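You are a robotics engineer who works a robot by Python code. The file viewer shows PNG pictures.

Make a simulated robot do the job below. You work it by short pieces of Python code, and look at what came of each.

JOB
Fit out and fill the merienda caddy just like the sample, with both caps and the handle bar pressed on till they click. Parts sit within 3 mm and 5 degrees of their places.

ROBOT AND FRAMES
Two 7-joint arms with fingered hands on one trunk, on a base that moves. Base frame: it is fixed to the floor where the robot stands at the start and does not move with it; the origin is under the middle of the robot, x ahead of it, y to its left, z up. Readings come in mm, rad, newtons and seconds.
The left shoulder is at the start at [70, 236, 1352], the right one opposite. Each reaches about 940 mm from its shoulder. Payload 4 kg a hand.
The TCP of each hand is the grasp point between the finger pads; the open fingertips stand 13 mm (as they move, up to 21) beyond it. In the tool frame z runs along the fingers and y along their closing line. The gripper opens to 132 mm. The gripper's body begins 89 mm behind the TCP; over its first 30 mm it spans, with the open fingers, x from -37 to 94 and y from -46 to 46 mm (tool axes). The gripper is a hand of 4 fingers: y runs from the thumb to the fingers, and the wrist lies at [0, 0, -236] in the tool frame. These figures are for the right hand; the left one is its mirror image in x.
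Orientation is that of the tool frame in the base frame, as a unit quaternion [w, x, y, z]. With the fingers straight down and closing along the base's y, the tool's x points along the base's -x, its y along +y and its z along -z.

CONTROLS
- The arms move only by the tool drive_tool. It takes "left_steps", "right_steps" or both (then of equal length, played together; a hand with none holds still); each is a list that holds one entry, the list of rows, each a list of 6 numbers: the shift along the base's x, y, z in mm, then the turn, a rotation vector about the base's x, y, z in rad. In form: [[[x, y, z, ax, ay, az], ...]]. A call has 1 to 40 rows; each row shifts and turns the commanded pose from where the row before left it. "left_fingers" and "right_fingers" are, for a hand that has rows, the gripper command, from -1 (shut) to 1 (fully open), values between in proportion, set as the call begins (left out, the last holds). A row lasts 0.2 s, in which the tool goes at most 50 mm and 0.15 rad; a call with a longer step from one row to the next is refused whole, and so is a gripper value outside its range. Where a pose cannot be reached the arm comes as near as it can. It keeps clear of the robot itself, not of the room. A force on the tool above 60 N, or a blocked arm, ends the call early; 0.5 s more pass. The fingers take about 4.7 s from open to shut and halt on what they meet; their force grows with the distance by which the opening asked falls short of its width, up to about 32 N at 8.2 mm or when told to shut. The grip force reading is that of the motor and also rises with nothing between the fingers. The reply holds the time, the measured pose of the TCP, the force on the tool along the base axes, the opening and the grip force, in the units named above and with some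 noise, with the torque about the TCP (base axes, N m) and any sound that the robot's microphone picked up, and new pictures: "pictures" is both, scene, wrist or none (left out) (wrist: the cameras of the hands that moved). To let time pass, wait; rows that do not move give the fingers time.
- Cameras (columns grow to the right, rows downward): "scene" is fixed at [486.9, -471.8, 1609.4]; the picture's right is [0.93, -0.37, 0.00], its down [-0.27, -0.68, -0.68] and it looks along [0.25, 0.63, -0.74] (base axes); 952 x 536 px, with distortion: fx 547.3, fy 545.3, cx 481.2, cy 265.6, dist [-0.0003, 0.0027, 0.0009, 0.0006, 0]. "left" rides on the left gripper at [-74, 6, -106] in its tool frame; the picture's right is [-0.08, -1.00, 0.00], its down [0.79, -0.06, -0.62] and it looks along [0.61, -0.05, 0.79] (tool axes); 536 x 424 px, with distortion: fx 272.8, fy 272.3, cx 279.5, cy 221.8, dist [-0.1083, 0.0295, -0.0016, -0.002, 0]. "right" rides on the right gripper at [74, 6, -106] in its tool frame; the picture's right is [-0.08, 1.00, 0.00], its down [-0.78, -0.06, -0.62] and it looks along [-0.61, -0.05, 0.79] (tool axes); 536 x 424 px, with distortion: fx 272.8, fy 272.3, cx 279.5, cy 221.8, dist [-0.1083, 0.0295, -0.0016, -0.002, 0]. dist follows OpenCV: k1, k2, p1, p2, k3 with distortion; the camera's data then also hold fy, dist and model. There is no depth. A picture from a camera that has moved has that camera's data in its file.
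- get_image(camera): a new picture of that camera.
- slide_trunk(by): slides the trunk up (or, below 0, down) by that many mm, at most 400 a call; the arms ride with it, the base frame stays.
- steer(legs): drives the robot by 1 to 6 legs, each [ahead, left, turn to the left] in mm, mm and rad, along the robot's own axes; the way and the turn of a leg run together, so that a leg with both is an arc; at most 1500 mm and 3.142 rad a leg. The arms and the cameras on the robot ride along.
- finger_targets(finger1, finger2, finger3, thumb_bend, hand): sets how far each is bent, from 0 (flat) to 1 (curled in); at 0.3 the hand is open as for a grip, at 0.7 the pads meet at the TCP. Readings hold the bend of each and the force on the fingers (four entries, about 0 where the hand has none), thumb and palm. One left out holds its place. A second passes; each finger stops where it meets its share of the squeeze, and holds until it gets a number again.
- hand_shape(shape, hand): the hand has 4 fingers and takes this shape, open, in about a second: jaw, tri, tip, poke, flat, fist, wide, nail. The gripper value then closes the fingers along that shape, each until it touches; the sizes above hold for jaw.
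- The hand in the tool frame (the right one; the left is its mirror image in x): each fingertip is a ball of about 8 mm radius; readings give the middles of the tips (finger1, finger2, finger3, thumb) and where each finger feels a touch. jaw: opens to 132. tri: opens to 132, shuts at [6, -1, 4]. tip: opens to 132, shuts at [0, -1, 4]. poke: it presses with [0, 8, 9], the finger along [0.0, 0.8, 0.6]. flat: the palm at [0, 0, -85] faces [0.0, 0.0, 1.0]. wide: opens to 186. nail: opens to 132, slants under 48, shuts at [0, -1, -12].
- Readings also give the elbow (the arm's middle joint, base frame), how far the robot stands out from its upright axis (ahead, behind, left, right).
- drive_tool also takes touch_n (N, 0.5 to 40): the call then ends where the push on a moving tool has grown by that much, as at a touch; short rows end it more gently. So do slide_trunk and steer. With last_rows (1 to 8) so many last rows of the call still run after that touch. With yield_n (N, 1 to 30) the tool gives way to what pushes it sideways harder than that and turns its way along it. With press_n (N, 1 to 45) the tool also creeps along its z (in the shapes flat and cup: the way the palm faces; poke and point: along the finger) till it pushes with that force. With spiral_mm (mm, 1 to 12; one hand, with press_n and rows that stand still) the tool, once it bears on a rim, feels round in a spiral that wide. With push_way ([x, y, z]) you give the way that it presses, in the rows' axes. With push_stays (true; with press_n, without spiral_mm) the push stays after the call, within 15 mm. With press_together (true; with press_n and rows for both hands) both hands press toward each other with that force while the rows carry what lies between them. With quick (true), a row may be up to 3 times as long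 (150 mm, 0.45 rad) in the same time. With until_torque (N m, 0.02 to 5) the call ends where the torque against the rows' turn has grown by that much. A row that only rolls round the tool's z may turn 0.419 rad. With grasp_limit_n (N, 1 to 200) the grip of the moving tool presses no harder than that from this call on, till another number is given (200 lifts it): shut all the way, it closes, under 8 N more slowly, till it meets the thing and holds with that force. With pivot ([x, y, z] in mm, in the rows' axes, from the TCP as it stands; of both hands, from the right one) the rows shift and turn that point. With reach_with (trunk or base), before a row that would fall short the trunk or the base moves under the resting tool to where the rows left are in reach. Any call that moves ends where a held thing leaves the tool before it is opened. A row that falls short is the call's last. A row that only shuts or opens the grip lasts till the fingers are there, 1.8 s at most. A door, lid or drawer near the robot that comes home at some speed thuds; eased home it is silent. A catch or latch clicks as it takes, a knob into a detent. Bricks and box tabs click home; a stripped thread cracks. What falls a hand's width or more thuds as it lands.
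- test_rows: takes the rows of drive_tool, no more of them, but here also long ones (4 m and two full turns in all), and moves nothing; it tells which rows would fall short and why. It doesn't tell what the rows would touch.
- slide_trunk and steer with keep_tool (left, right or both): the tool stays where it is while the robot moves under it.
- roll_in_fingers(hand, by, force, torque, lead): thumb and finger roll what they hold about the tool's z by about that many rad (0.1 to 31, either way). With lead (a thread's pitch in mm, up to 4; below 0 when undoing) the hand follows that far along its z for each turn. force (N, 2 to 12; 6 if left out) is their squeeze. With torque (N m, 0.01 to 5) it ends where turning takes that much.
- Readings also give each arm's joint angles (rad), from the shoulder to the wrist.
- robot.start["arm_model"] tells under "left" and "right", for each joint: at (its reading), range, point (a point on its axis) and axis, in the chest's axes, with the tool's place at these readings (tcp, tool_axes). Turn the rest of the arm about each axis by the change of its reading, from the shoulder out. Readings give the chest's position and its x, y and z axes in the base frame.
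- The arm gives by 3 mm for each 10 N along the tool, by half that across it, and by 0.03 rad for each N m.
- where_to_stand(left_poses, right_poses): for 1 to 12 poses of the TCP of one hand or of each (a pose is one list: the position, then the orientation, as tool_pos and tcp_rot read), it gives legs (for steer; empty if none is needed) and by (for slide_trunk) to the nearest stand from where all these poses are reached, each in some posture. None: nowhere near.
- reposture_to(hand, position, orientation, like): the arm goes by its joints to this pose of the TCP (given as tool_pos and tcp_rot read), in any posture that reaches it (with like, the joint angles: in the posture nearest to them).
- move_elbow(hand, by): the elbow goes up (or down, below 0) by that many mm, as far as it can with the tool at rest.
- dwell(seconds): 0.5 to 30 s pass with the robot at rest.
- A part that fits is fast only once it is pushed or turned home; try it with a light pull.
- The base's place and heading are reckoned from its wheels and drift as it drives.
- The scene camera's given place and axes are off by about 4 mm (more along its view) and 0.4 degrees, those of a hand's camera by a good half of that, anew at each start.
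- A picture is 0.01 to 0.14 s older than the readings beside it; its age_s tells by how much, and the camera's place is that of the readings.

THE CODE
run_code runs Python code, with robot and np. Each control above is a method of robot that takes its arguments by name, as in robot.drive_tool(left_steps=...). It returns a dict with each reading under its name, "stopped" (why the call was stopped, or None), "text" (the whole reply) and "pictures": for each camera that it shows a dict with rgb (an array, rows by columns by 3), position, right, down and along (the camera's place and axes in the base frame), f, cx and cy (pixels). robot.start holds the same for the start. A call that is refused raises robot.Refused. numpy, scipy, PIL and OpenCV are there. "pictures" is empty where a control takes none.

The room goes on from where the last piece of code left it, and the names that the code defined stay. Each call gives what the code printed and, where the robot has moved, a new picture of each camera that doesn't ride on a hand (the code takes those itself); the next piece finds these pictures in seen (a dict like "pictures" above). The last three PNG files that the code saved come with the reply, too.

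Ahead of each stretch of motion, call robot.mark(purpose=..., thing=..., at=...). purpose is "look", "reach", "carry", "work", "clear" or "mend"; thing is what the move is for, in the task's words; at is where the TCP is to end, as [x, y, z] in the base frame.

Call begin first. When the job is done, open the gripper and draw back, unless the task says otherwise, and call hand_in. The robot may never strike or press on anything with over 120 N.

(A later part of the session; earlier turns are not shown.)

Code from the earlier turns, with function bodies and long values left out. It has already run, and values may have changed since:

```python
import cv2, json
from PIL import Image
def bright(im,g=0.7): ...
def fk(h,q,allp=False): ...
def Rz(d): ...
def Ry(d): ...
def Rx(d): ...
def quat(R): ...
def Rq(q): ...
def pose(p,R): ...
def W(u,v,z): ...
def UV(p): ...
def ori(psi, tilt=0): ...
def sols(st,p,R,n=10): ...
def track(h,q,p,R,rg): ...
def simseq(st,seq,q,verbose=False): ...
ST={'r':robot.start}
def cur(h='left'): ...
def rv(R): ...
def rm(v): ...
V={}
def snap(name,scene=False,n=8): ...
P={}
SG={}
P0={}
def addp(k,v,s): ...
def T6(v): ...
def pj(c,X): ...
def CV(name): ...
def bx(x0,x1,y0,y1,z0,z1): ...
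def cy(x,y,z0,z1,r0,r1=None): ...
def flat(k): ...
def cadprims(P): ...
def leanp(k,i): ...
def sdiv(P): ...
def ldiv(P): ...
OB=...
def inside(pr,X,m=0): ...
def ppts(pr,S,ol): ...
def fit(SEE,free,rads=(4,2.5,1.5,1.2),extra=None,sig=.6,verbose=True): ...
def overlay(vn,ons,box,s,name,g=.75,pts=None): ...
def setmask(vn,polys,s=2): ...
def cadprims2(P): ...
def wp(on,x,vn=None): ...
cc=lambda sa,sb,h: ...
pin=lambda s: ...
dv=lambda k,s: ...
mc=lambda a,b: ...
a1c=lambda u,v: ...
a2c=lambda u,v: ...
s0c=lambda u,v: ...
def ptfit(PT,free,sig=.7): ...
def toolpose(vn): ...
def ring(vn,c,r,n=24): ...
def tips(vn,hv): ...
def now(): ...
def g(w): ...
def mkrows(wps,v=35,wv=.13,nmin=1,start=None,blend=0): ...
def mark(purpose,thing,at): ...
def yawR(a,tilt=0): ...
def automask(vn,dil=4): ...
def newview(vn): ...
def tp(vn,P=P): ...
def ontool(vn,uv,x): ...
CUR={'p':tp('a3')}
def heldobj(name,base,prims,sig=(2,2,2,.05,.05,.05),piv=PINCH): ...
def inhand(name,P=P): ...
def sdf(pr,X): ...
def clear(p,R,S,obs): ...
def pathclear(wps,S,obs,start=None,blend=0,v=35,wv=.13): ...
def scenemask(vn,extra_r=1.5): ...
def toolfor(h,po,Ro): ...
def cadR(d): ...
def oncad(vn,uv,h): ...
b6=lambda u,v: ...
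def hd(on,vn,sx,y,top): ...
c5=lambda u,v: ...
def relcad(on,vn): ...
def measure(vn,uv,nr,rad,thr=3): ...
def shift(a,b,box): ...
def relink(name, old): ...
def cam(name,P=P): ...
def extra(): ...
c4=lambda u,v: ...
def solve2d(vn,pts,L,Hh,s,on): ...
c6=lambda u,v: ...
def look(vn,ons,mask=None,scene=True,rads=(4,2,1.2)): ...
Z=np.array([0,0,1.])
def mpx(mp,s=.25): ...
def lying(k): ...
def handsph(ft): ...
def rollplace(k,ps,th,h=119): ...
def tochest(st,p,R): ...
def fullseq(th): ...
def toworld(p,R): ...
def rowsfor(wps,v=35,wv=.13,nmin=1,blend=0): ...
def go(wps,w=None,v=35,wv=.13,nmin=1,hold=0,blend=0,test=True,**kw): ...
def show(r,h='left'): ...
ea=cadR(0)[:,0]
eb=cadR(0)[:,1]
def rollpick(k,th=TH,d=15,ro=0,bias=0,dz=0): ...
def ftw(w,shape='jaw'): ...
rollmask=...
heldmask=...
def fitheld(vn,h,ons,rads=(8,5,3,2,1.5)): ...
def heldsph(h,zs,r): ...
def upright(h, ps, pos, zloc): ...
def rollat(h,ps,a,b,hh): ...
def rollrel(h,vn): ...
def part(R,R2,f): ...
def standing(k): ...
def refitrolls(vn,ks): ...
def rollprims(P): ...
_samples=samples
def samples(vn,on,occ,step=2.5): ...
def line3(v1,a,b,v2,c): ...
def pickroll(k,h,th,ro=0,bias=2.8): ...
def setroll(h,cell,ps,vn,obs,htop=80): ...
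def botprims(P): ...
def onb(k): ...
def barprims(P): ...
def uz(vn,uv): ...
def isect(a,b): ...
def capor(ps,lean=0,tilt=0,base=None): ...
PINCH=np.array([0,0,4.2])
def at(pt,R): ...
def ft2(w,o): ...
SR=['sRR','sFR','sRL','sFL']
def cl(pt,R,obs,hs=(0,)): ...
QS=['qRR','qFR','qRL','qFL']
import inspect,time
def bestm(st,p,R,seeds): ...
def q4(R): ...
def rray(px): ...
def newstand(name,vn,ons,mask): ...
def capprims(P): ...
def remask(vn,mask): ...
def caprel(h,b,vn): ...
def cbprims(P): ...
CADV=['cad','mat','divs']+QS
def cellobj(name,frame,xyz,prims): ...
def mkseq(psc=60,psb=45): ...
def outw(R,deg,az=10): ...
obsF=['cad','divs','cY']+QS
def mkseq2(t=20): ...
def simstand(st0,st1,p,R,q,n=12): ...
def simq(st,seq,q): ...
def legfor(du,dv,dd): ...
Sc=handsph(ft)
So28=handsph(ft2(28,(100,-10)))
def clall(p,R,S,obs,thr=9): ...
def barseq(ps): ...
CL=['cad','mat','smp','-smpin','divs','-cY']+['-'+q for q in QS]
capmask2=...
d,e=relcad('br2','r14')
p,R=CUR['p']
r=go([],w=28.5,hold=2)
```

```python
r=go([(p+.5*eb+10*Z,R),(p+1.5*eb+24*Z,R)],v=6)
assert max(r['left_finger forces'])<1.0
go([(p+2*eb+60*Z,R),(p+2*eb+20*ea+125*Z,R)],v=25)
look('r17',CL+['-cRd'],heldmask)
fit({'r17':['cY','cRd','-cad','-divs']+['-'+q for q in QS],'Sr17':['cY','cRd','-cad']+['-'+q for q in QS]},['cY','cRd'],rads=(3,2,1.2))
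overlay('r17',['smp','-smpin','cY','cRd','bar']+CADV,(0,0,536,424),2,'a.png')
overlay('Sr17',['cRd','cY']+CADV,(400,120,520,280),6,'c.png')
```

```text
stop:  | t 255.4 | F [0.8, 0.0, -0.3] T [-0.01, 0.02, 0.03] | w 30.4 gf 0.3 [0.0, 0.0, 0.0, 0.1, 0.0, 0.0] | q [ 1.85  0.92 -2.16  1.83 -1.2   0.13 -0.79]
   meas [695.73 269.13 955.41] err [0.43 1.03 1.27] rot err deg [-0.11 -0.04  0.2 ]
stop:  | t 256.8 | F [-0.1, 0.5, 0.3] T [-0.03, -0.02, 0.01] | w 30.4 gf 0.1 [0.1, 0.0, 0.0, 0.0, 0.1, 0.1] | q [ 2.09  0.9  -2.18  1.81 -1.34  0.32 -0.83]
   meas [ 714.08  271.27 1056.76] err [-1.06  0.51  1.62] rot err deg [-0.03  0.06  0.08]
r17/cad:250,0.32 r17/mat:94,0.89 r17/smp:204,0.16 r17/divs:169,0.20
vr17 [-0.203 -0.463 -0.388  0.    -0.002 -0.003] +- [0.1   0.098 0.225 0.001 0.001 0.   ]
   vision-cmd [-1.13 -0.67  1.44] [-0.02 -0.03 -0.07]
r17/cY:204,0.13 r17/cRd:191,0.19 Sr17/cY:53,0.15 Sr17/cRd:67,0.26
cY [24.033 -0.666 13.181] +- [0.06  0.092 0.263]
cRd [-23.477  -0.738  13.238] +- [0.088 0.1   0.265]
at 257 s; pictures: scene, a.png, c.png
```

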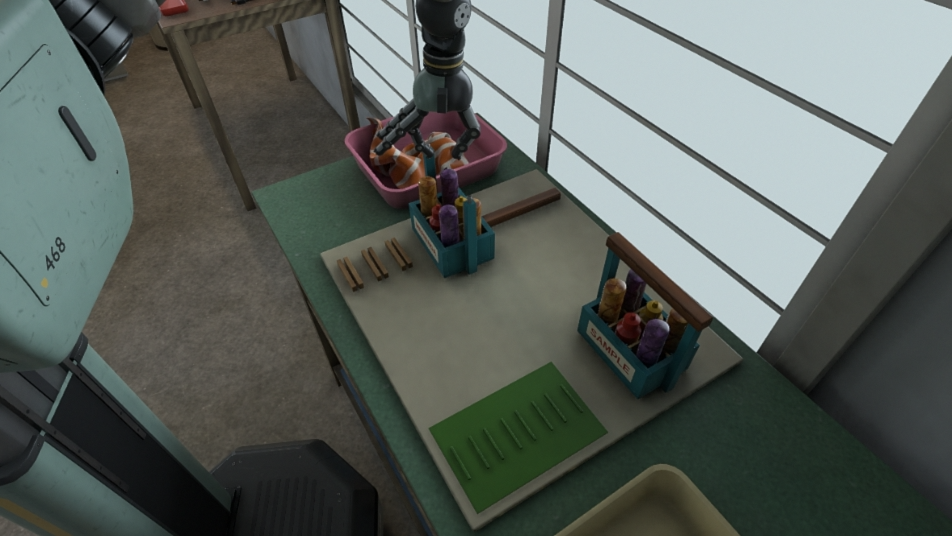

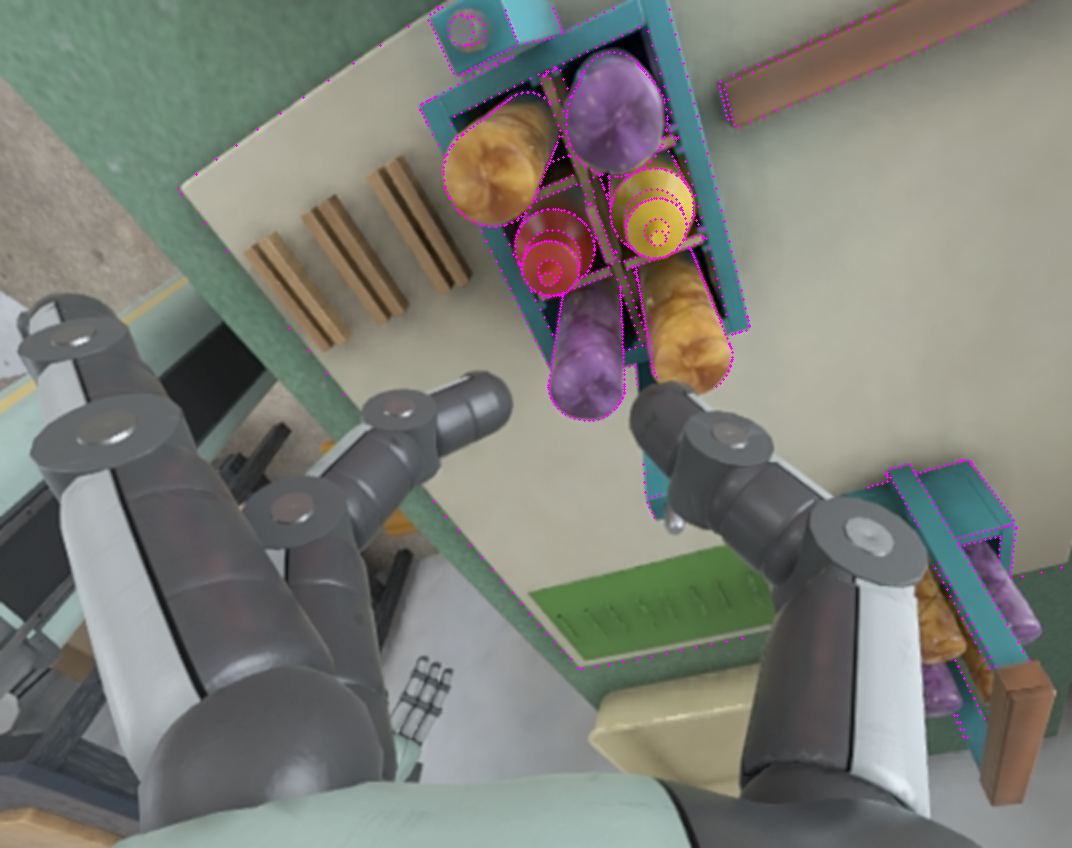

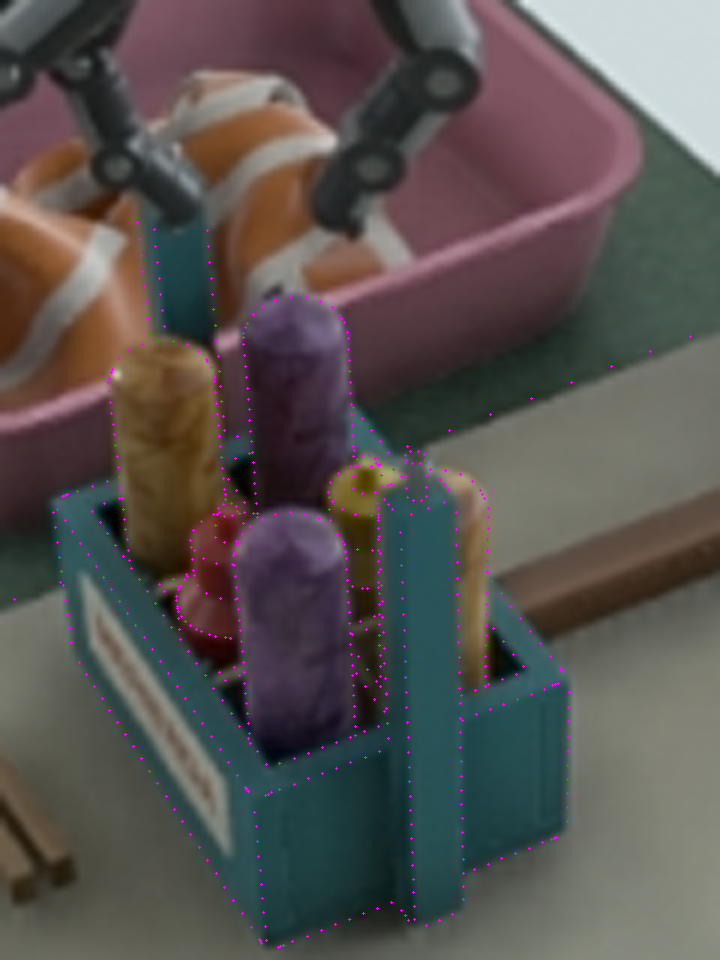

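```python
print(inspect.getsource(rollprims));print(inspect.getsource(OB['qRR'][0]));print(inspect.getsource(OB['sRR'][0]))
for q in QS+SR:print(q,P.get(q),SG.get(q))
print([ (k,P[k]) for k in P if k.startswith('roll')])
occ=['-cad','-divs','-cY']
SEE={'r17':QS+occ+['-cRd'],'r13':QS+occ+['-br2'],'r14':QS+occ+['-br2'],'h0':QS+['-cad','-divs'],'y10':QS+['-cad','-divs','-by2'],'y12':QS+['-cad','-divs','-by2'],'y13':QS+['-cad','-divs','-by3'],'Sr17':QS+occ+['-cRd']}
fit(SEE,QS,rads=(3,2,1.2))
for q in QS:
    t,R=OB[q][0](P,None);tc,Rc=OB['cad'][0](P,None);pr=rollprims(P);z0=min(x[1][2] for x in pr);z1=max(x[1][3] for x in pr)
    print(q,[Rc.T@(t+R@[0,0,z]-tc) for z in (z0,(z0+z1)/2,z1)])
Image.fromarray(cv2.resize(bright(V['r17']['rgb'],.6)[0:230,190:400],None,fx=5,fy=5,interpolation=cv2.INTER_CUBIC)).save('a.png')
```

```text
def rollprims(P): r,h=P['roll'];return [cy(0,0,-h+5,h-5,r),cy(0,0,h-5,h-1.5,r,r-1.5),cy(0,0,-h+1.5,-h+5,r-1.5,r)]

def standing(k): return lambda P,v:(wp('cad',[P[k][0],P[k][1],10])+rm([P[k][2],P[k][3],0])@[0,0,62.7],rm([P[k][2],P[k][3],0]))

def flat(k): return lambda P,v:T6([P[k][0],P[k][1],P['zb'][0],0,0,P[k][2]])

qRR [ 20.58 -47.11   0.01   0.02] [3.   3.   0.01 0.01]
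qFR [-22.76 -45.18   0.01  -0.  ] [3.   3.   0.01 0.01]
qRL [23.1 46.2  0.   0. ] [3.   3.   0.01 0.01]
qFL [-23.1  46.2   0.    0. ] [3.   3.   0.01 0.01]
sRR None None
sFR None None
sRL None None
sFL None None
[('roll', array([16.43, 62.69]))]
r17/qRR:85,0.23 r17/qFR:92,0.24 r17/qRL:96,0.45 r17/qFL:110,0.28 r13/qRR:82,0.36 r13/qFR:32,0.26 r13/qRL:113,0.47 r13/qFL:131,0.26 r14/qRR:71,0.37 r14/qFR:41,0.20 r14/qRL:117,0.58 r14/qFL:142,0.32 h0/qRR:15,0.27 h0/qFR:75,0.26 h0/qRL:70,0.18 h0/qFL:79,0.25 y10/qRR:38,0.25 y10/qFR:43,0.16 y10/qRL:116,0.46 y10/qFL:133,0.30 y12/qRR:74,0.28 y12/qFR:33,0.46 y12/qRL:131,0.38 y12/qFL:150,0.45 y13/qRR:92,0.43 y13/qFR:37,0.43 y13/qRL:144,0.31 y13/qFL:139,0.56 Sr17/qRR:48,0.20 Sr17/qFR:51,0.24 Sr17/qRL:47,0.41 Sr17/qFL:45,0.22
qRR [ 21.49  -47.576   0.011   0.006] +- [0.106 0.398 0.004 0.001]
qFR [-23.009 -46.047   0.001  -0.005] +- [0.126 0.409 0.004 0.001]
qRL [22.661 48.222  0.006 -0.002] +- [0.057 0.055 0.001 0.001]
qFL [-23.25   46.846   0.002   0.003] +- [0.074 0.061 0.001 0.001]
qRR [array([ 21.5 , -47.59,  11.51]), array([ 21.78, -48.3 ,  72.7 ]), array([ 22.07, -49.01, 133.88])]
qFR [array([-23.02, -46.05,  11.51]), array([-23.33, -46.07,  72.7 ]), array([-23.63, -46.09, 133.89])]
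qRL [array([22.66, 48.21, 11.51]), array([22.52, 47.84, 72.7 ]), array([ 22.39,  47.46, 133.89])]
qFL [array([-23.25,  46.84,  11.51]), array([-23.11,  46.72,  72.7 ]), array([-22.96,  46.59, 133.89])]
at 257 s; pictures: a.png
```

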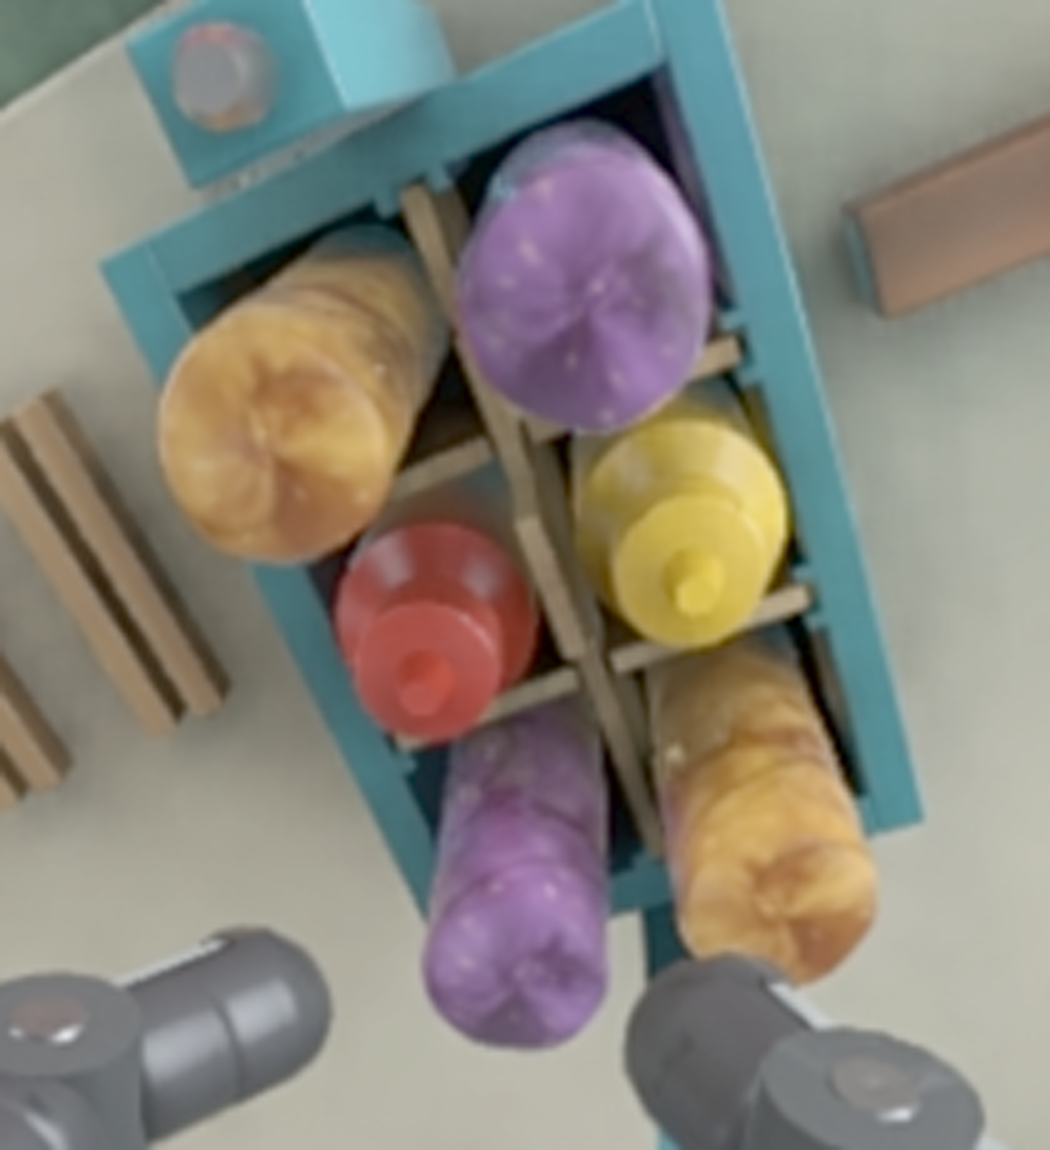

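```python
def rollobj(name,frame,xy):
    addp(name,[*xy,16.4,135.4],[3,3,.7,2])
    def pr(P): r,h=P[name][2:];return [cy(0,0,15,h-5,r),cy(0,0,h-5,h-1.5,r,r-1.5)]
    OB[name]=(lambda P,vn:(OB[frame][0](P,vn)[0]+OB[frame][0](P,vn)[1]@np.array([*P[name][:2],0]),np.eye(3)),pr);ROLLS.add(name)
ROLLS=set()
def samples(vn,on,occ,step=2.5):
    out=_samples(vn,on,occ,step)
    if OB[on][1] is rollprims or on in ROLLS:
        c=cam(vn);t,R=OB[on][0](P,vn);ol=R.T@(c[0]-t);prs=OB[on][1](P);o2=[]
        for i,S,uv,nr in out:
            X=ppts(prs[i],S,ol);d=X-ol;d/=np.linalg.norm(d,axis=1)[:,None];Y=X[:,None]+d[:,None]*np.arange(.5,30,.5)[None,:,None]
            k=~np.any([inside(q,Y,-.05).any(1) for q in prs],0)
            if k.any():o2.append((i,S[k],uv[k],nr[k]))
        return o2
    return out
ZS=['z'+q[1:] for q in QS]
for q,z in zip(QS,ZS):rollobj(z,'cad',P[q][:2])
SEE={'r17':ZS+occ+['-cRd'],'r13':ZS+occ+['-br2'],'r14':ZS+occ+['-br2'],'h0':ZS+['-cad','-divs'],'y10':ZS+['-cad','-divs','-by2'],'y12':ZS+['-cad','-divs','-by2'],'y13':ZS+['-cad','-divs','-by3'],'Sr17':ZS+occ+['-cRd'],'Sh0':ZS+['-cad','-divs'],'g3vb':ZS+['-cad','-divs'],'y5':['zRR','-cad'],'y9':['zRR','-cad'],'y7':['zRR','-cad']}
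fit(SEE,ZS,rads=(4,3,2,1.2))
ims=[]
for vn,box in [('r17',(290,100,400,210)),('y9',(40,0,210,170)),('g3vb',(380,110,536,266)),('y12',(225,200,335,310)),('y5',(0,0,190,190)),('Sh0',(450,185,500,235))]:
    overlay(vn,SEE[vn],box,480/(box[2]-box[0]),'t.png');ims.append(np.array(Image.open('t.png').resize((480,480))))
Image.fromarray(np.vstack([np.hstack(ims[:3]),np.hstack(ims[3:])])).save('a.png')
import os;os.remove('t.png')
```

```text
r17/zRR:84,0.21 r17/zFR:94,0.22 r17/zRL:83,0.53 r17/zFL:98,0.29 r13/zRR:83,0.29 r13/zFR:34,0.27 r13/zRL:94,0.36 r13/zFL:116,0.29 r14/zRR:72,0.34 r14/zFR:41,0.24 r14/zRL:97,0.30 r14/zFL:129,0.40 h0/zRR:13,0.36 h0/zFR:71,0.26 h0/zRL:67,0.21 h0/zFL:69,0.26 y10/zRR:36,0.35 y10/zFR:43,0.24 y10/zRL:100,0.40 y10/zFL:114,0.40 y12/zRR:74,0.31 y12/zFR:34,0.46 y12/zRL:110,0.46 y12/zFL:137,0.39 y13/zRR:93,0.30 y13/zFR:37,0.42 y13/zRL:131,0.53 y13/zFL:126,0.54 Sr17/zRR:50,0.21 Sr17/zFR:52,0.22 Sr17/zRL:47,0.35 Sr17/zFL:46,0.20 Sh0/zRR:50,0.22 Sh0/zFR:52,0.22 Sh0/zRL:52,0.37 Sh0/zFL:51,0.22 g3vb/zRR:80,0.35 g3vb/zFR:53,0.46 g3vb/zRL:77,0.43 g3vb/zFL:85,0.31 y5/zRR:59,0.57 y9/zRR:66,0.64 y7/zRR:45,0.66
zRR [ 21.905 -48.544  16.607 135.667] +- [0.029 0.035 0.027 0.067]
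zFR [-23.415 -45.942  16.565 135.62 ] +- [0.039 0.087 0.042 0.136]
zRL [ 22.578  47.664  16.648 135.364] +- [0.027 0.039 0.029 0.141]
zFL [-23.001  46.644  16.441 135.601] +- [0.041 0.031 0.024 0.124]
at 257 s; pictures: a.png
```

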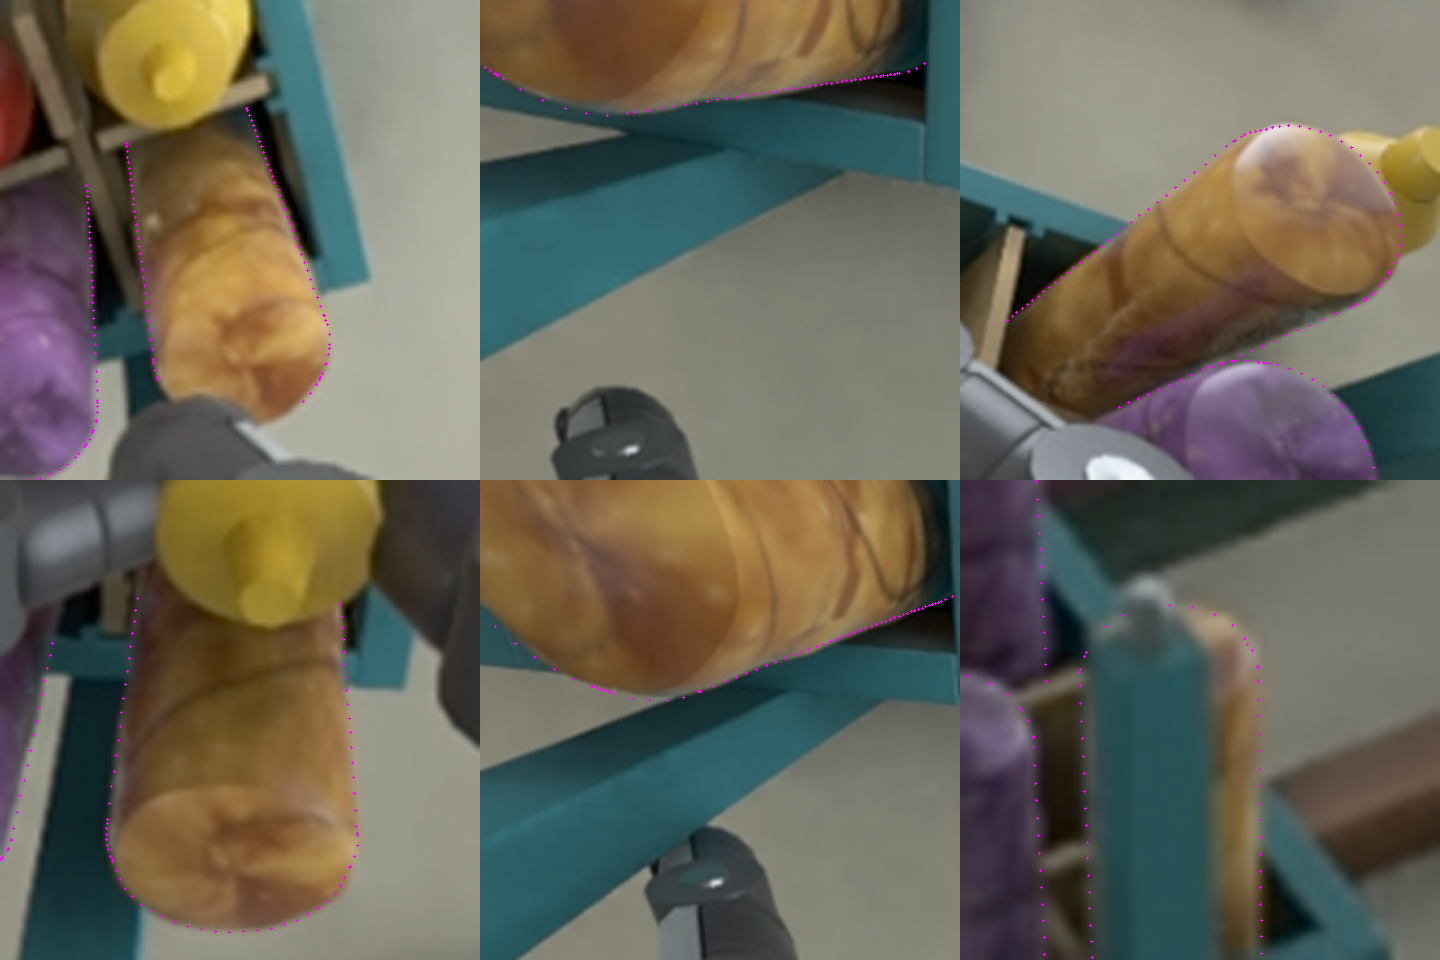

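```python
for q,z in zip(QS,ZS):P[q]=np.array([*P[z][:2],0,0]);P0[q]=P[q].copy()
obsM=['cad','divs','cY','cRd','qFR','qRL','qFL']
So44=handsph(ft2(44,(101,-11)));Sc31=handsph(ft2(31,(77,4)));So44b=handsph(ft2(42,(77,4)))
for ps in list(range(-30,60,10))+list(range(150,240,10)):
    T=at(wp('cad',[21.9,-48.5,124]),capor(ps,2.5,0,cadR(0)))
    print(ps,[clear(*T,S,obsM) for S in (So44,Sc31,So44b)])
qn=np.array(ST['r']['left_joint angles'])
for ps,pb in ((200,180),(-20,0)):
    Rm=capor(ps,2.5,0,cadR(0));s_=[('a',*at(wp('cad',[22,-48,215]),Rm)),('b',*at(wp('cad',[22,-48,124]),Rm)),('c',*at(wp('cad',[22,-48,200]),Rm))]+barseq(pb)
    print(simq((0,0,0,0),s_,qn))
```

```text
-30 [(-16.9, 'thumb', 'cad', 5), (-17.8, 'thumb', 'cad', 5), (-17.3, 'thumb', 'cad', 5)]
-20 [(-12.2, 'thumb', 'cad', 5), (-12.5, 'thumb', 'cad', 5), (-12.3, 'thumb', 'cad', 5)]
-10 [(-5.5, 'thumb', 'cad', 5), (-5.6, 'thumb', 'cad', 5), (-5.5, 'thumb', 'cad', 5)]
0 [(2.3, 'thumb', 'cad', 5), (2.0, 'thumb', 'cad', 5), (2.2, 'thumb', 'cad', 5)]
10 [(1.7, 'f1', 'qRL', 1), (-5.9, 'f1', 'qRL', 0), (-5.9, 'f1', 'qRL', 0)]
20 [(1.7, 'f1', 'qRL', 1), (-7.5, 'f1', 'qRL', 0), (-7.5, 'f1', 'qRL', 0)]
30 [(1.7, 'f1', 'qFL', 1), (1.9, 'f1', 'qRL', 0), (1.9, 'f1', 'qRL', 0)]
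40 [(1.7, 'f1', 'qFL', 1), (0.7, 'f1', 'qFL', 0), (0.7, 'f1', 'qFL', 0)]
50 [(2.5, 'f2', 'qFR', 0), (3.3, 'f2', 'qFR', 0), (2.6, 'f2', 'qFR', 0)]
150 [(-15.3, 'f2', 'cad', 5), (-16.5, 'f2', 'cad', 5), (-15.9, 'f2', 'cad', 5)]
160 [(-11.2, 'f2', 'cad', 5), (-11.1, 'f2', 'cad', 5), (-11.4, 'f2', 'cad', 5)]
170 [(-4.3, 'f2', 'cad', 5), (-4.0, 'f2', 'cad', 5), (-4.3, 'f2', 'cad', 5)]
180 [(3.4, 'f2', 'cad', 5), (-0.8, 'f1', 'cad', 7), (-0.8, 'f1', 'cad', 7)]
190 [(8.2, 'f1', 'cad', 7), (3.4, 'f1', 'cad', 7), (3.4, 'f1', 'cad', 7)]
200 [(12.6, 'f1', 'cad', 7), (8.6, 'f1', 'cad', 7), (8.6, 'f1', 'cad', 7)]
210 [(12.5, 'thumb', 'qFR', 0), (11.8, 'thumb', 'qFR', 1), (12.4, 'thumb', 'qFR', 0)]
220 [(6.9, 'thumb', 'qFR', 0), (6.9, 'thumb', 'qFR', 0), (6.8, 'thumb', 'qFR', 0)]
230 [(1.0, 'thumb', 'qFR', 0), (2.0, 'thumb', 'qFR', 0), (1.1, 'thumb', 'qFR', 0)]
(array([0.16, 0.3 , 0.27, 0.23, 0.26, 0.21, 0.22, 0.26, 0.15, 0.18]), array([ 2.04,  0.67, -2.21,  1.75, -1.18,  0.3 , -0.16]))
(array([0.17, 0.28, 0.24, 0.26, 0.28, 0.21, 0.21, 0.24, 0.15, 0.18]), array([ 2.04,  0.67, -2.21,  1.75, -1.18,  0.3 , -0.16]))
at 257 s; pictures: none, as the robot has not moved
```

```python
Rm=capor(205,2.5,0,cadR(0));p,R=CUR['p']
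rr=P['zRR'][:2]
wps=[at(wp('cad',[*rr,215]),Rm),at(wp('cad',[*rr,158]),Rm)]
c1=pathclear(wps,So44,obsM+['qRR'],v=20,wv=.14);print(c1);assert c1[0]>10
mark('mend','rear right roll',at(wp('cad',[23.1,-46.2,124]),Rm)[0])
go(wps,w=44,v=20,wv=.14)
CL2=['cad','divs','cY','cRd','bar']+ZS
look('m1',CL2,rollmask,rads=(8,5,3,2,1.2))
overlay('m1',CL2,(0,0,536,424),2,'a.png')
rollobj('zz','cad',rr);P['zz']=P['zRR'].copy();P0['zz']=P['zz'].copy();SG['zz'][2:]=[.1,.2]
fit({'m1':['zz','-cad','-divs','-zFR']},['zz'],rads=(3,2,1.2))
tc,Rc=OB['cad'][0](P,None);print(Rc.T@(CUR['p'][0]+CUR['p'][1]@PINCH-tc))
```

```text
(17.7, 'f2', 'cad', 5, 20)
stop:  | t 261.5 | F [0.4, -0.4, 0.1] T [-0.03, 0.01, 0.03] | w 45.1 gf 0.1 [0.1, 0.0, 0.0, 0.0, 0.1, 0.1] | q [ 1.87  0.82 -2.08  1.72 -1.22  0.15  1.7 ]
   meas [748.97 224.06 993.52] err [ 2.64  1.38 -0.11] rot err deg [0.12 0.42 0.25]
m1/cad:407,0.26 m1/divs:136,0.27 m1/cY:135,0.16 m1/cRd:207,0.29 m1/bar:76,0.32 m1/zRR:93,0.40 m1/zFR:119,0.44 m1/zRL:34,0.40 m1/zFL:108,0.40
vm1 [-1.98  -0.54  -0.266 -0.001  0.001 -0.001] +- [0.05  0.035 0.088 0.    0.001 0.   ]
   vision-cmd [ 0.88  0.92 -0.51] [0.04 0.5  0.2 ]
m1/zz:90,0.28
zz [ 22.367 -48.542  16.65  135.688] +- [0.173 0.099 0.056 0.196]
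[ 22.84 -47.71 157.49]
at 261 s; pictures: scene, a.png
```

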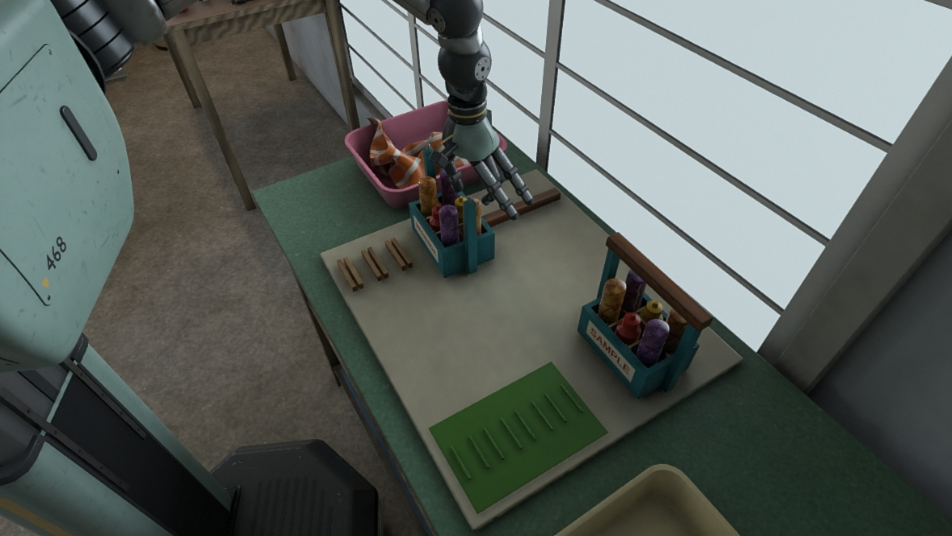

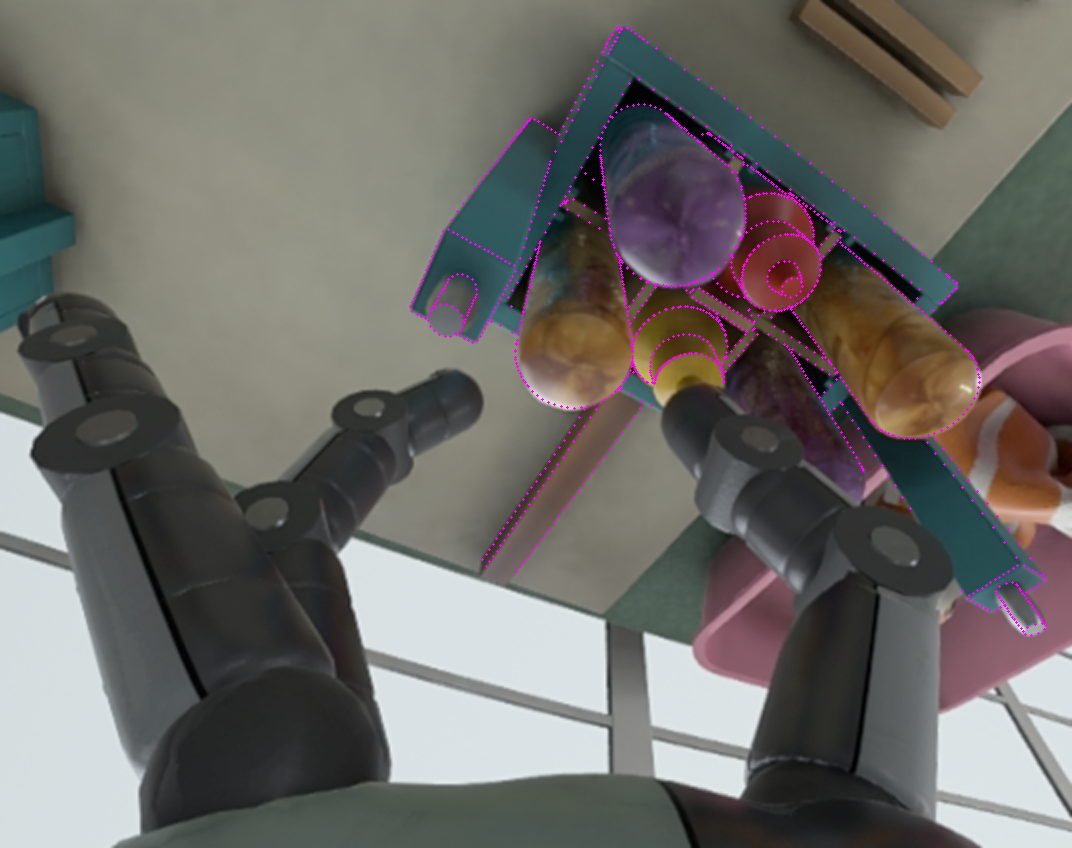

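```python
go([at(wp('cad',[22.3,-48.4,140]),Rm),at(wp('cad',[22.3,-48.4,124]),Rm)],v=9)
look('m2',CL2,rollmask,rads=(5,3,2,1.2))
d=Rc.T@(CUR['p'][0]+CUR['p'][1]@PINCH-tc);print(d)
assert np.hypot(d[0]-22.1,d[1]+48.5)<1.8
r=go([],w=0,hold=2,grasp_limit_n=6);print(r['left_fingertips'])
look('m3',[o for o in CL2 if o!='zRR']+['-zRR'],heldmask,rads=(3,2,1.2))
t,R=tp('m3');tz,Rz_=OB['zRR'][0](P,None)
heldobj('hm',(R.T@(tz-t),R.T),OB['zRR'][1],sig=(1.5,1.5,.7,.03,.03,.001));ROLLS.add('hm')
fit({'m3':['hm','-cad','-divs','-zFR'],'Sm3':['hm','-cad','-zFR']},['hm'],rads=(4,3,2,1.2))
def ends(h,vn): t,R=OB[h][0](P,vn);return [Rc.T@(t+R@[0,0,z]-tc) for z in (11,135)]
print(ends('hm','m3'))
overlay('m3',[o for o in CL2 if o!='zRR']+['hm'],(100,0,460,280),3,'a.png')
```

```text
stop:  | t 262.6 | F [0.3, -0.6, 0.6] T [-0.04, 0.03, 0.0] | w 45.1 gf 0.1 [0.0, 0.1, 0.1, 0.1, 0.0, 0.0] | q [ 1.8   0.82 -2.09  1.71 -1.16  0.1   1.69]
   meas [748.25 223.55 959.22] err [ 1.54  0.68 -0.41] rot err deg [-0.19 -0.07  0.31]
m2/cad:288,0.22 m2/divs:136,0.48 m2/cY:74,0.22 m2/cRd:217,0.32 m2/bar:63,0.41 m2/zRR:91,0.42 m2/zFR:133,0.49 m2/zRL:17,0.57 m2/zFL:100,0.42
vm2 [-2.895 -1.089  0.147  0.002  0.001 -0.003] +- [0.04  0.03  0.083 0.    0.001 0.   ]
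   vision-cmd [-0.51 -0.29 -0.69] [-0.05  0.02  0.16]
[ 21.76 -48.63 123.31]
stop:  | t 264.3 | F [0.3, 0.2, 0.4] T [0.02, 0.02, 0.0] | w 29.9 gf 6.2 [0.0, 4.7, 0.0, 0.0, 4.6, 0.0] | q [ 1.8   0.82 -2.09  1.71 -1.16  0.1   1.69]
   extra {'left_mean force': [0.04, -0.01, 0.03], 'left_touch': [None, [-0.1, 15.4, 4.9], None, [0.6, -17.6, 3.0]]}
   meas [748.02 223.3  959.32] err [1.82 0.71 0.38] rot err deg [-0.19 -0.11  0.14]
[[-22.8, 93.3, -4.3], [0.5, 21.3, 5.8], [23.4, 93.3, -4.7], [0.2, -24.4, 2.8]]
m3/cad:217,0.26 m3/divs:140,0.47 m3/cY:47,0.49 m3/cRd:180,0.54 m3/bar:63,0.45 m3/zFR:92,0.61 m3/zRL:14,0.43 m3/zFL:88,0.43
vm3 [-2.234 -0.891 -0.081  0.002  0.001 -0.   ] +- [0.067 0.064 0.099 0.001 0.001 0.001]
   vision-cmd [ 0.41 -0.   -0.14] [-0.09 -0.04  0.14]
m3/hm:79,0.50 Sm3/hm:38,0.16
hm [ 0.822  0.098  0.293  0.009 -0.012 -0.   ] +- [0.418 0.128 0.446 0.003 0.011 0.001]
[array([ 21.  , -47.94,  10.73]), array([ 22.88, -48.33, 134.71])]
at 264 s; pictures: scene, a.png
```

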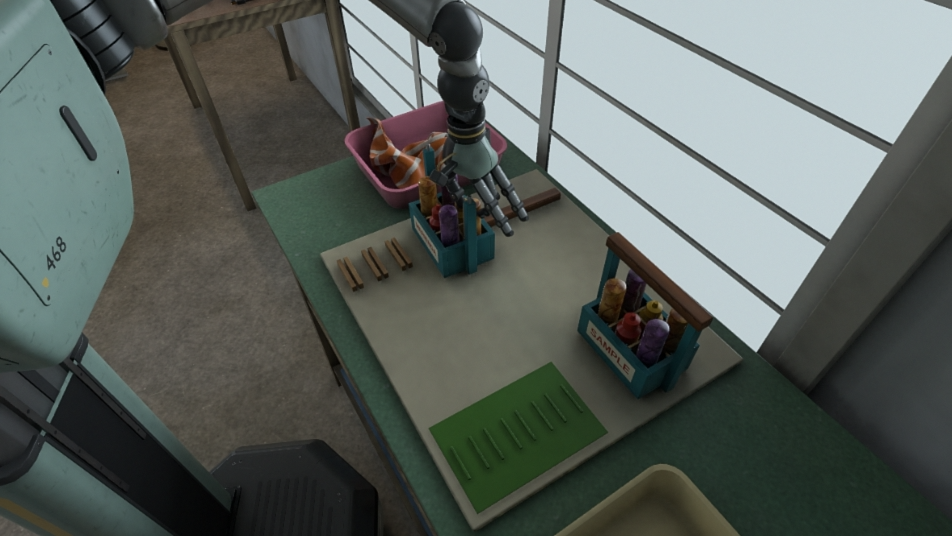

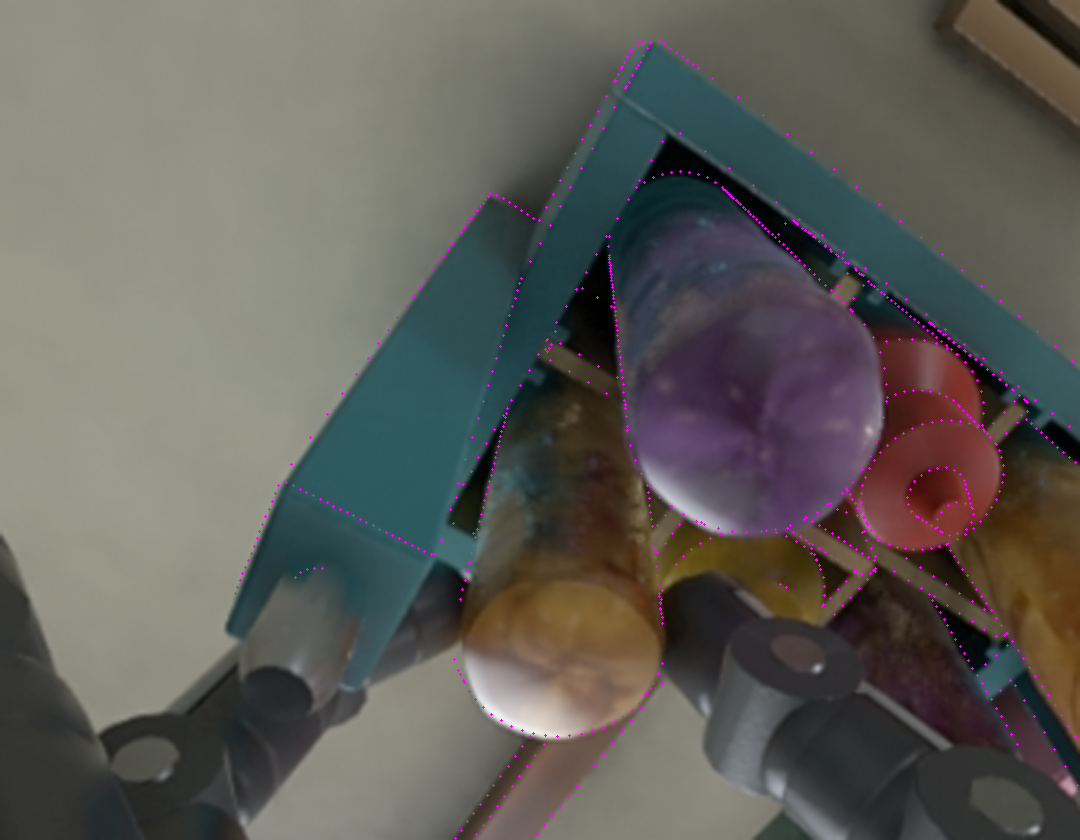

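```python
p,R=CUR['p'];pm3=p.copy();c=1.3*ea+2.0*eb
go([(p+3*Z+.3*c,R),(p+3.5*Z+c,R),(p+1.2*Z+c,R)],v=2.5)
CM=[o for o in CL2 if o!='zRR']
look('m4',CM+['-hm'],heldmask,rads=(4,2,1.2))
relink('hm2','hm');ROLLS.add('hm2')
fit({'m4':['hm2','-cad','-divs','-zFR'],'Sm4':['hm2','-cad','-zFR']},['hm2'],rads=(4,3,2,1.2))
print(Rc.T@(CUR['p'][0]-pm3),ends('hm','m4'),ends('hm2','m4'))
overlay('m4',CM+['hm2'],(100,0,460,280),3,'a.png')
```

```text
stop:  | t 265.4 | F [-0.3, -0.2, -1.0] T [0.0, -0.03, 0.03] | w 29.9 gf 5.8 [0.0, 4.6, 0.1, 0.1, 4.6, 0.0] | q [ 1.8   0.82 -2.08  1.7  -1.16  0.1   1.68]
   extra {'left_touch': [None, [-0.1, 15.0, 5.1], None, [0.3, -17.2, 2.9]]}
   meas [749.39 226.   960.57] err [1.7  1.3  0.57] rot err deg [ 0.04  0.01 -0.13]
m4/cad:311,0.22 m4/divs:104,0.22 m4/cY:60,0.25 m4/cRd:218,0.33 m4/bar:58,0.31 m4/zFR:136,0.51 m4/zRL:21,0.63 m4/zFL:102,0.43
vm4 [-1.255 -1.191 -0.183 -0.     0.001 -0.001] +- [0.043 0.027 0.091 0.    0.001 0.   ]
   vision-cmd [0.53 0.19 0.31] [ 0.04  0.05 -0.16]
m4/hm2:95,0.38 Sm4/hm2:15,0.23
hm2 [ 0.659 -0.184  0.415 -0.006  0.017  0.   ] +- [0.447 0.129 0.459 0.003 0.012 0.03 ]
[1.85 2.13 1.51] [array([ 22.76, -45.71,  12.23]), array([ 24.73, -46.21, 136.22])] [array([ 25.27, -45.13,  11.81]), array([ 25.05, -45.8 , 135.81])]
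at 265 s; pictures: scene, a.png
```

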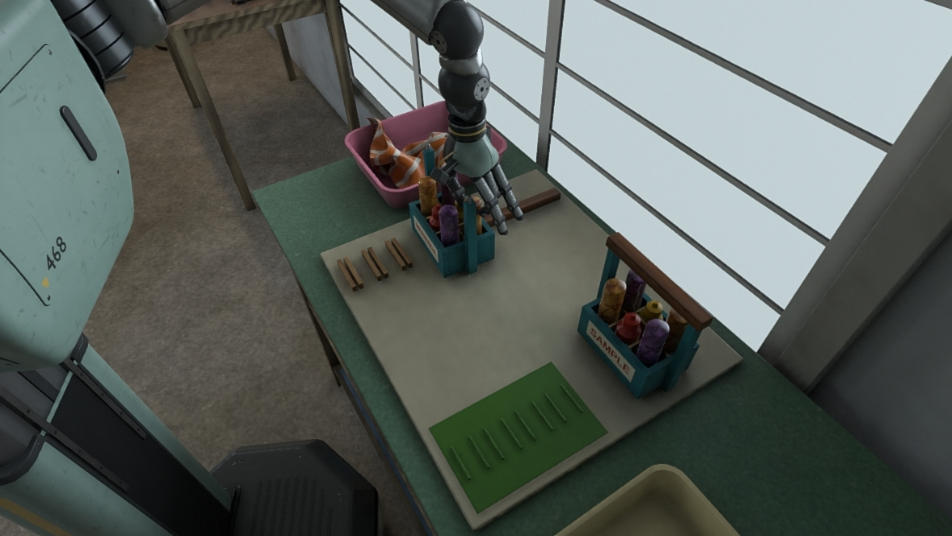

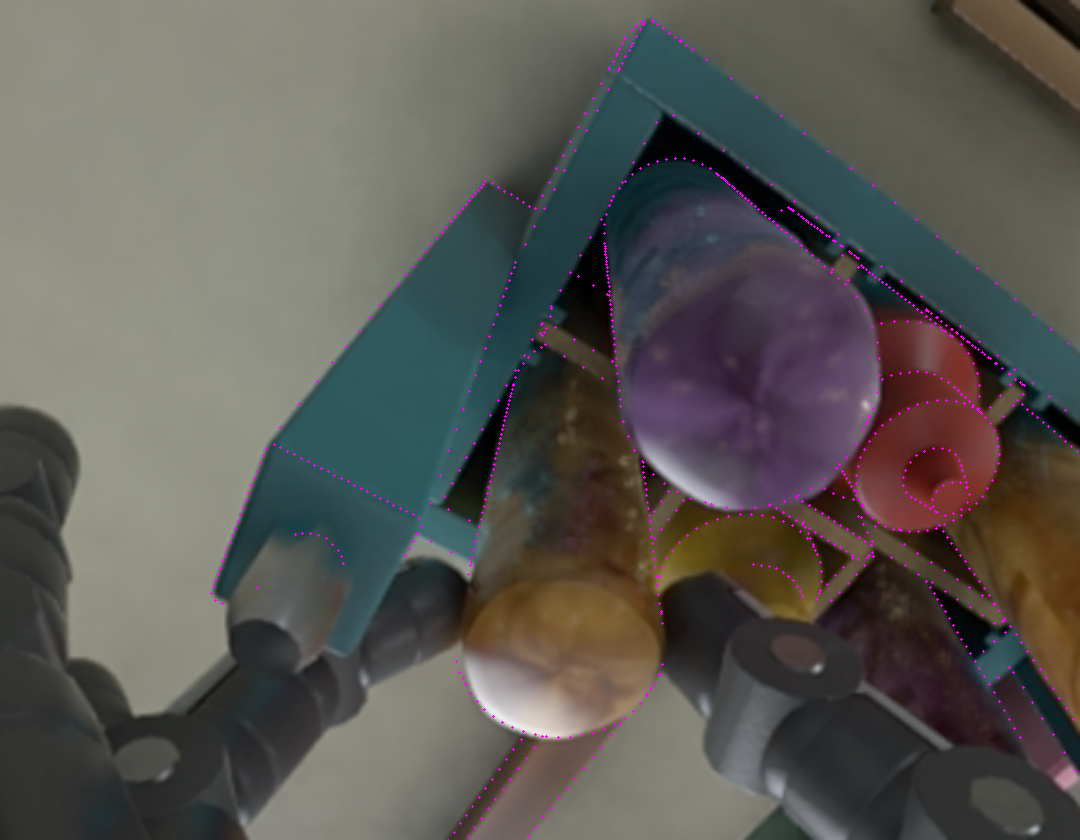

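```python
p,R=CUR['p']
go([(p-.9*ea-.7*Z,R),(p-.9*ea-2.2*Z,R)],v=1,nmin=2,touch_n=1.5)
look('m5',CM+['-hm'],heldmask,rads=(4,2,1.2));print(Rc.T@(CUR['p'][0]-pm3))
p,R=CUR['p']
mark('clear','rear right roll',p+50*Z)
go([],w=44,hold=2)
go([(p+36*Z,R)],v=14)
look('m6',CM+['-zRR'],rollmask,rads=(5,3,2,1.2))
P['zz']=np.array([23.3,-46.3,*P['zRR'][2:]]);P0['zz']=P['zz'].copy()
fit({'m6':['zz','-cad','-divs','-zFR'],'Sm6':['zz','-cad','-zFR']},['zz'],rads=(3,2,1.2))
overlay('m6',CM+['zz'],(150,0,510,280),3,'a.png')
```

```text
stop:  | t 266.3 | F [0.3, 1.0, 0.8] T [0.0, -0.02, 0.01] | w 30.0 gf 5.7 [0.0, 4.7, 0.1, 0.0, 4.9, 0.0] | q [ 1.79  0.82 -2.08  1.7  -1.16  0.1   1.69]
   extra {'left_touch': [None, [0.6, 15.7, 4.0], None, [0.3, -17.4, 3.1]]}
   meas [748.26 224.51 959.1 ] err [ 0.94 -0.29  0.99] rot err deg [-0.04 -0.12  0.2 ]
m5/cad:303,0.22 m5/divs:133,0.50 m5/cY:57,0.35 m5/cRd:221,0.30 m5/bar:63,0.38 m5/zFR:133,0.49 m5/zRL:20,0.58 m5/zFL:101,0.40
vm5 [-1.488 -0.258  0.295  0.001 -0.    -0.004] +- [0.043 0.027 0.089 0.    0.001 0.   ]
   vision-cmd [-0.39 -0.97  0.94] [-0.   -0.12 -0.01]
[0.45 1.21 0.24]
stop:  | t 268.0 | F [-0.2, 0.3, 0.1] T [-0.04, -0.02, 0.03] | w 44.4 gf 0.0 [0.0, 0.0, 0.1, 0.0, 0.0, 0.0] | q [ 1.79  0.82 -2.08  1.7  -1.16  0.1   1.69]
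   extra {'left_mean force': [0.1, 0.02, 0.5]}
   meas [748.13 224.51 958.73] err [ 1.21  0.68 -0.31] rot err deg [-0.04  0.03  0.22]
stop:  | t 269.0 | F [0.5, -0.3, 0.0] T [0.01, 0.0, 0.02] | w 44.4 gf 0.1 [0.0, 0.1, 0.1, 0.0, 0.0, 0.1] | q [ 1.88  0.83 -2.09  1.73 -1.21  0.15  1.7 ]
   meas [747.88 226.06 994.38] err [ 0.95  2.23 -0.67] rot err deg [-0.05  0.03  0.24]
m6/cad:404,0.24 m6/divs:155,0.35 m6/cY:154,0.24 m6/cRd:211,0.25 m6/bar:77,0.34 m6/zFR:120,0.43 m6/zRL:36,0.55 m6/zFL:107,0.38
vm6 [-1.386 -1.079  0.206 -0.001 -0.    -0.003] +- [0.049 0.035 0.089 0.    0.001 0.   ]
   vision-cmd [-0.12  0.73 -0.63] [-0.09  0.02  0.07]
m6/zz:101,0.35 Sm6/zz:50,0.28
zz [ 23.517 -46.358  16.663 135.748] +- [0.17  0.103 0.057 0.189]
at 269 s; pictures: scene, a.png
```

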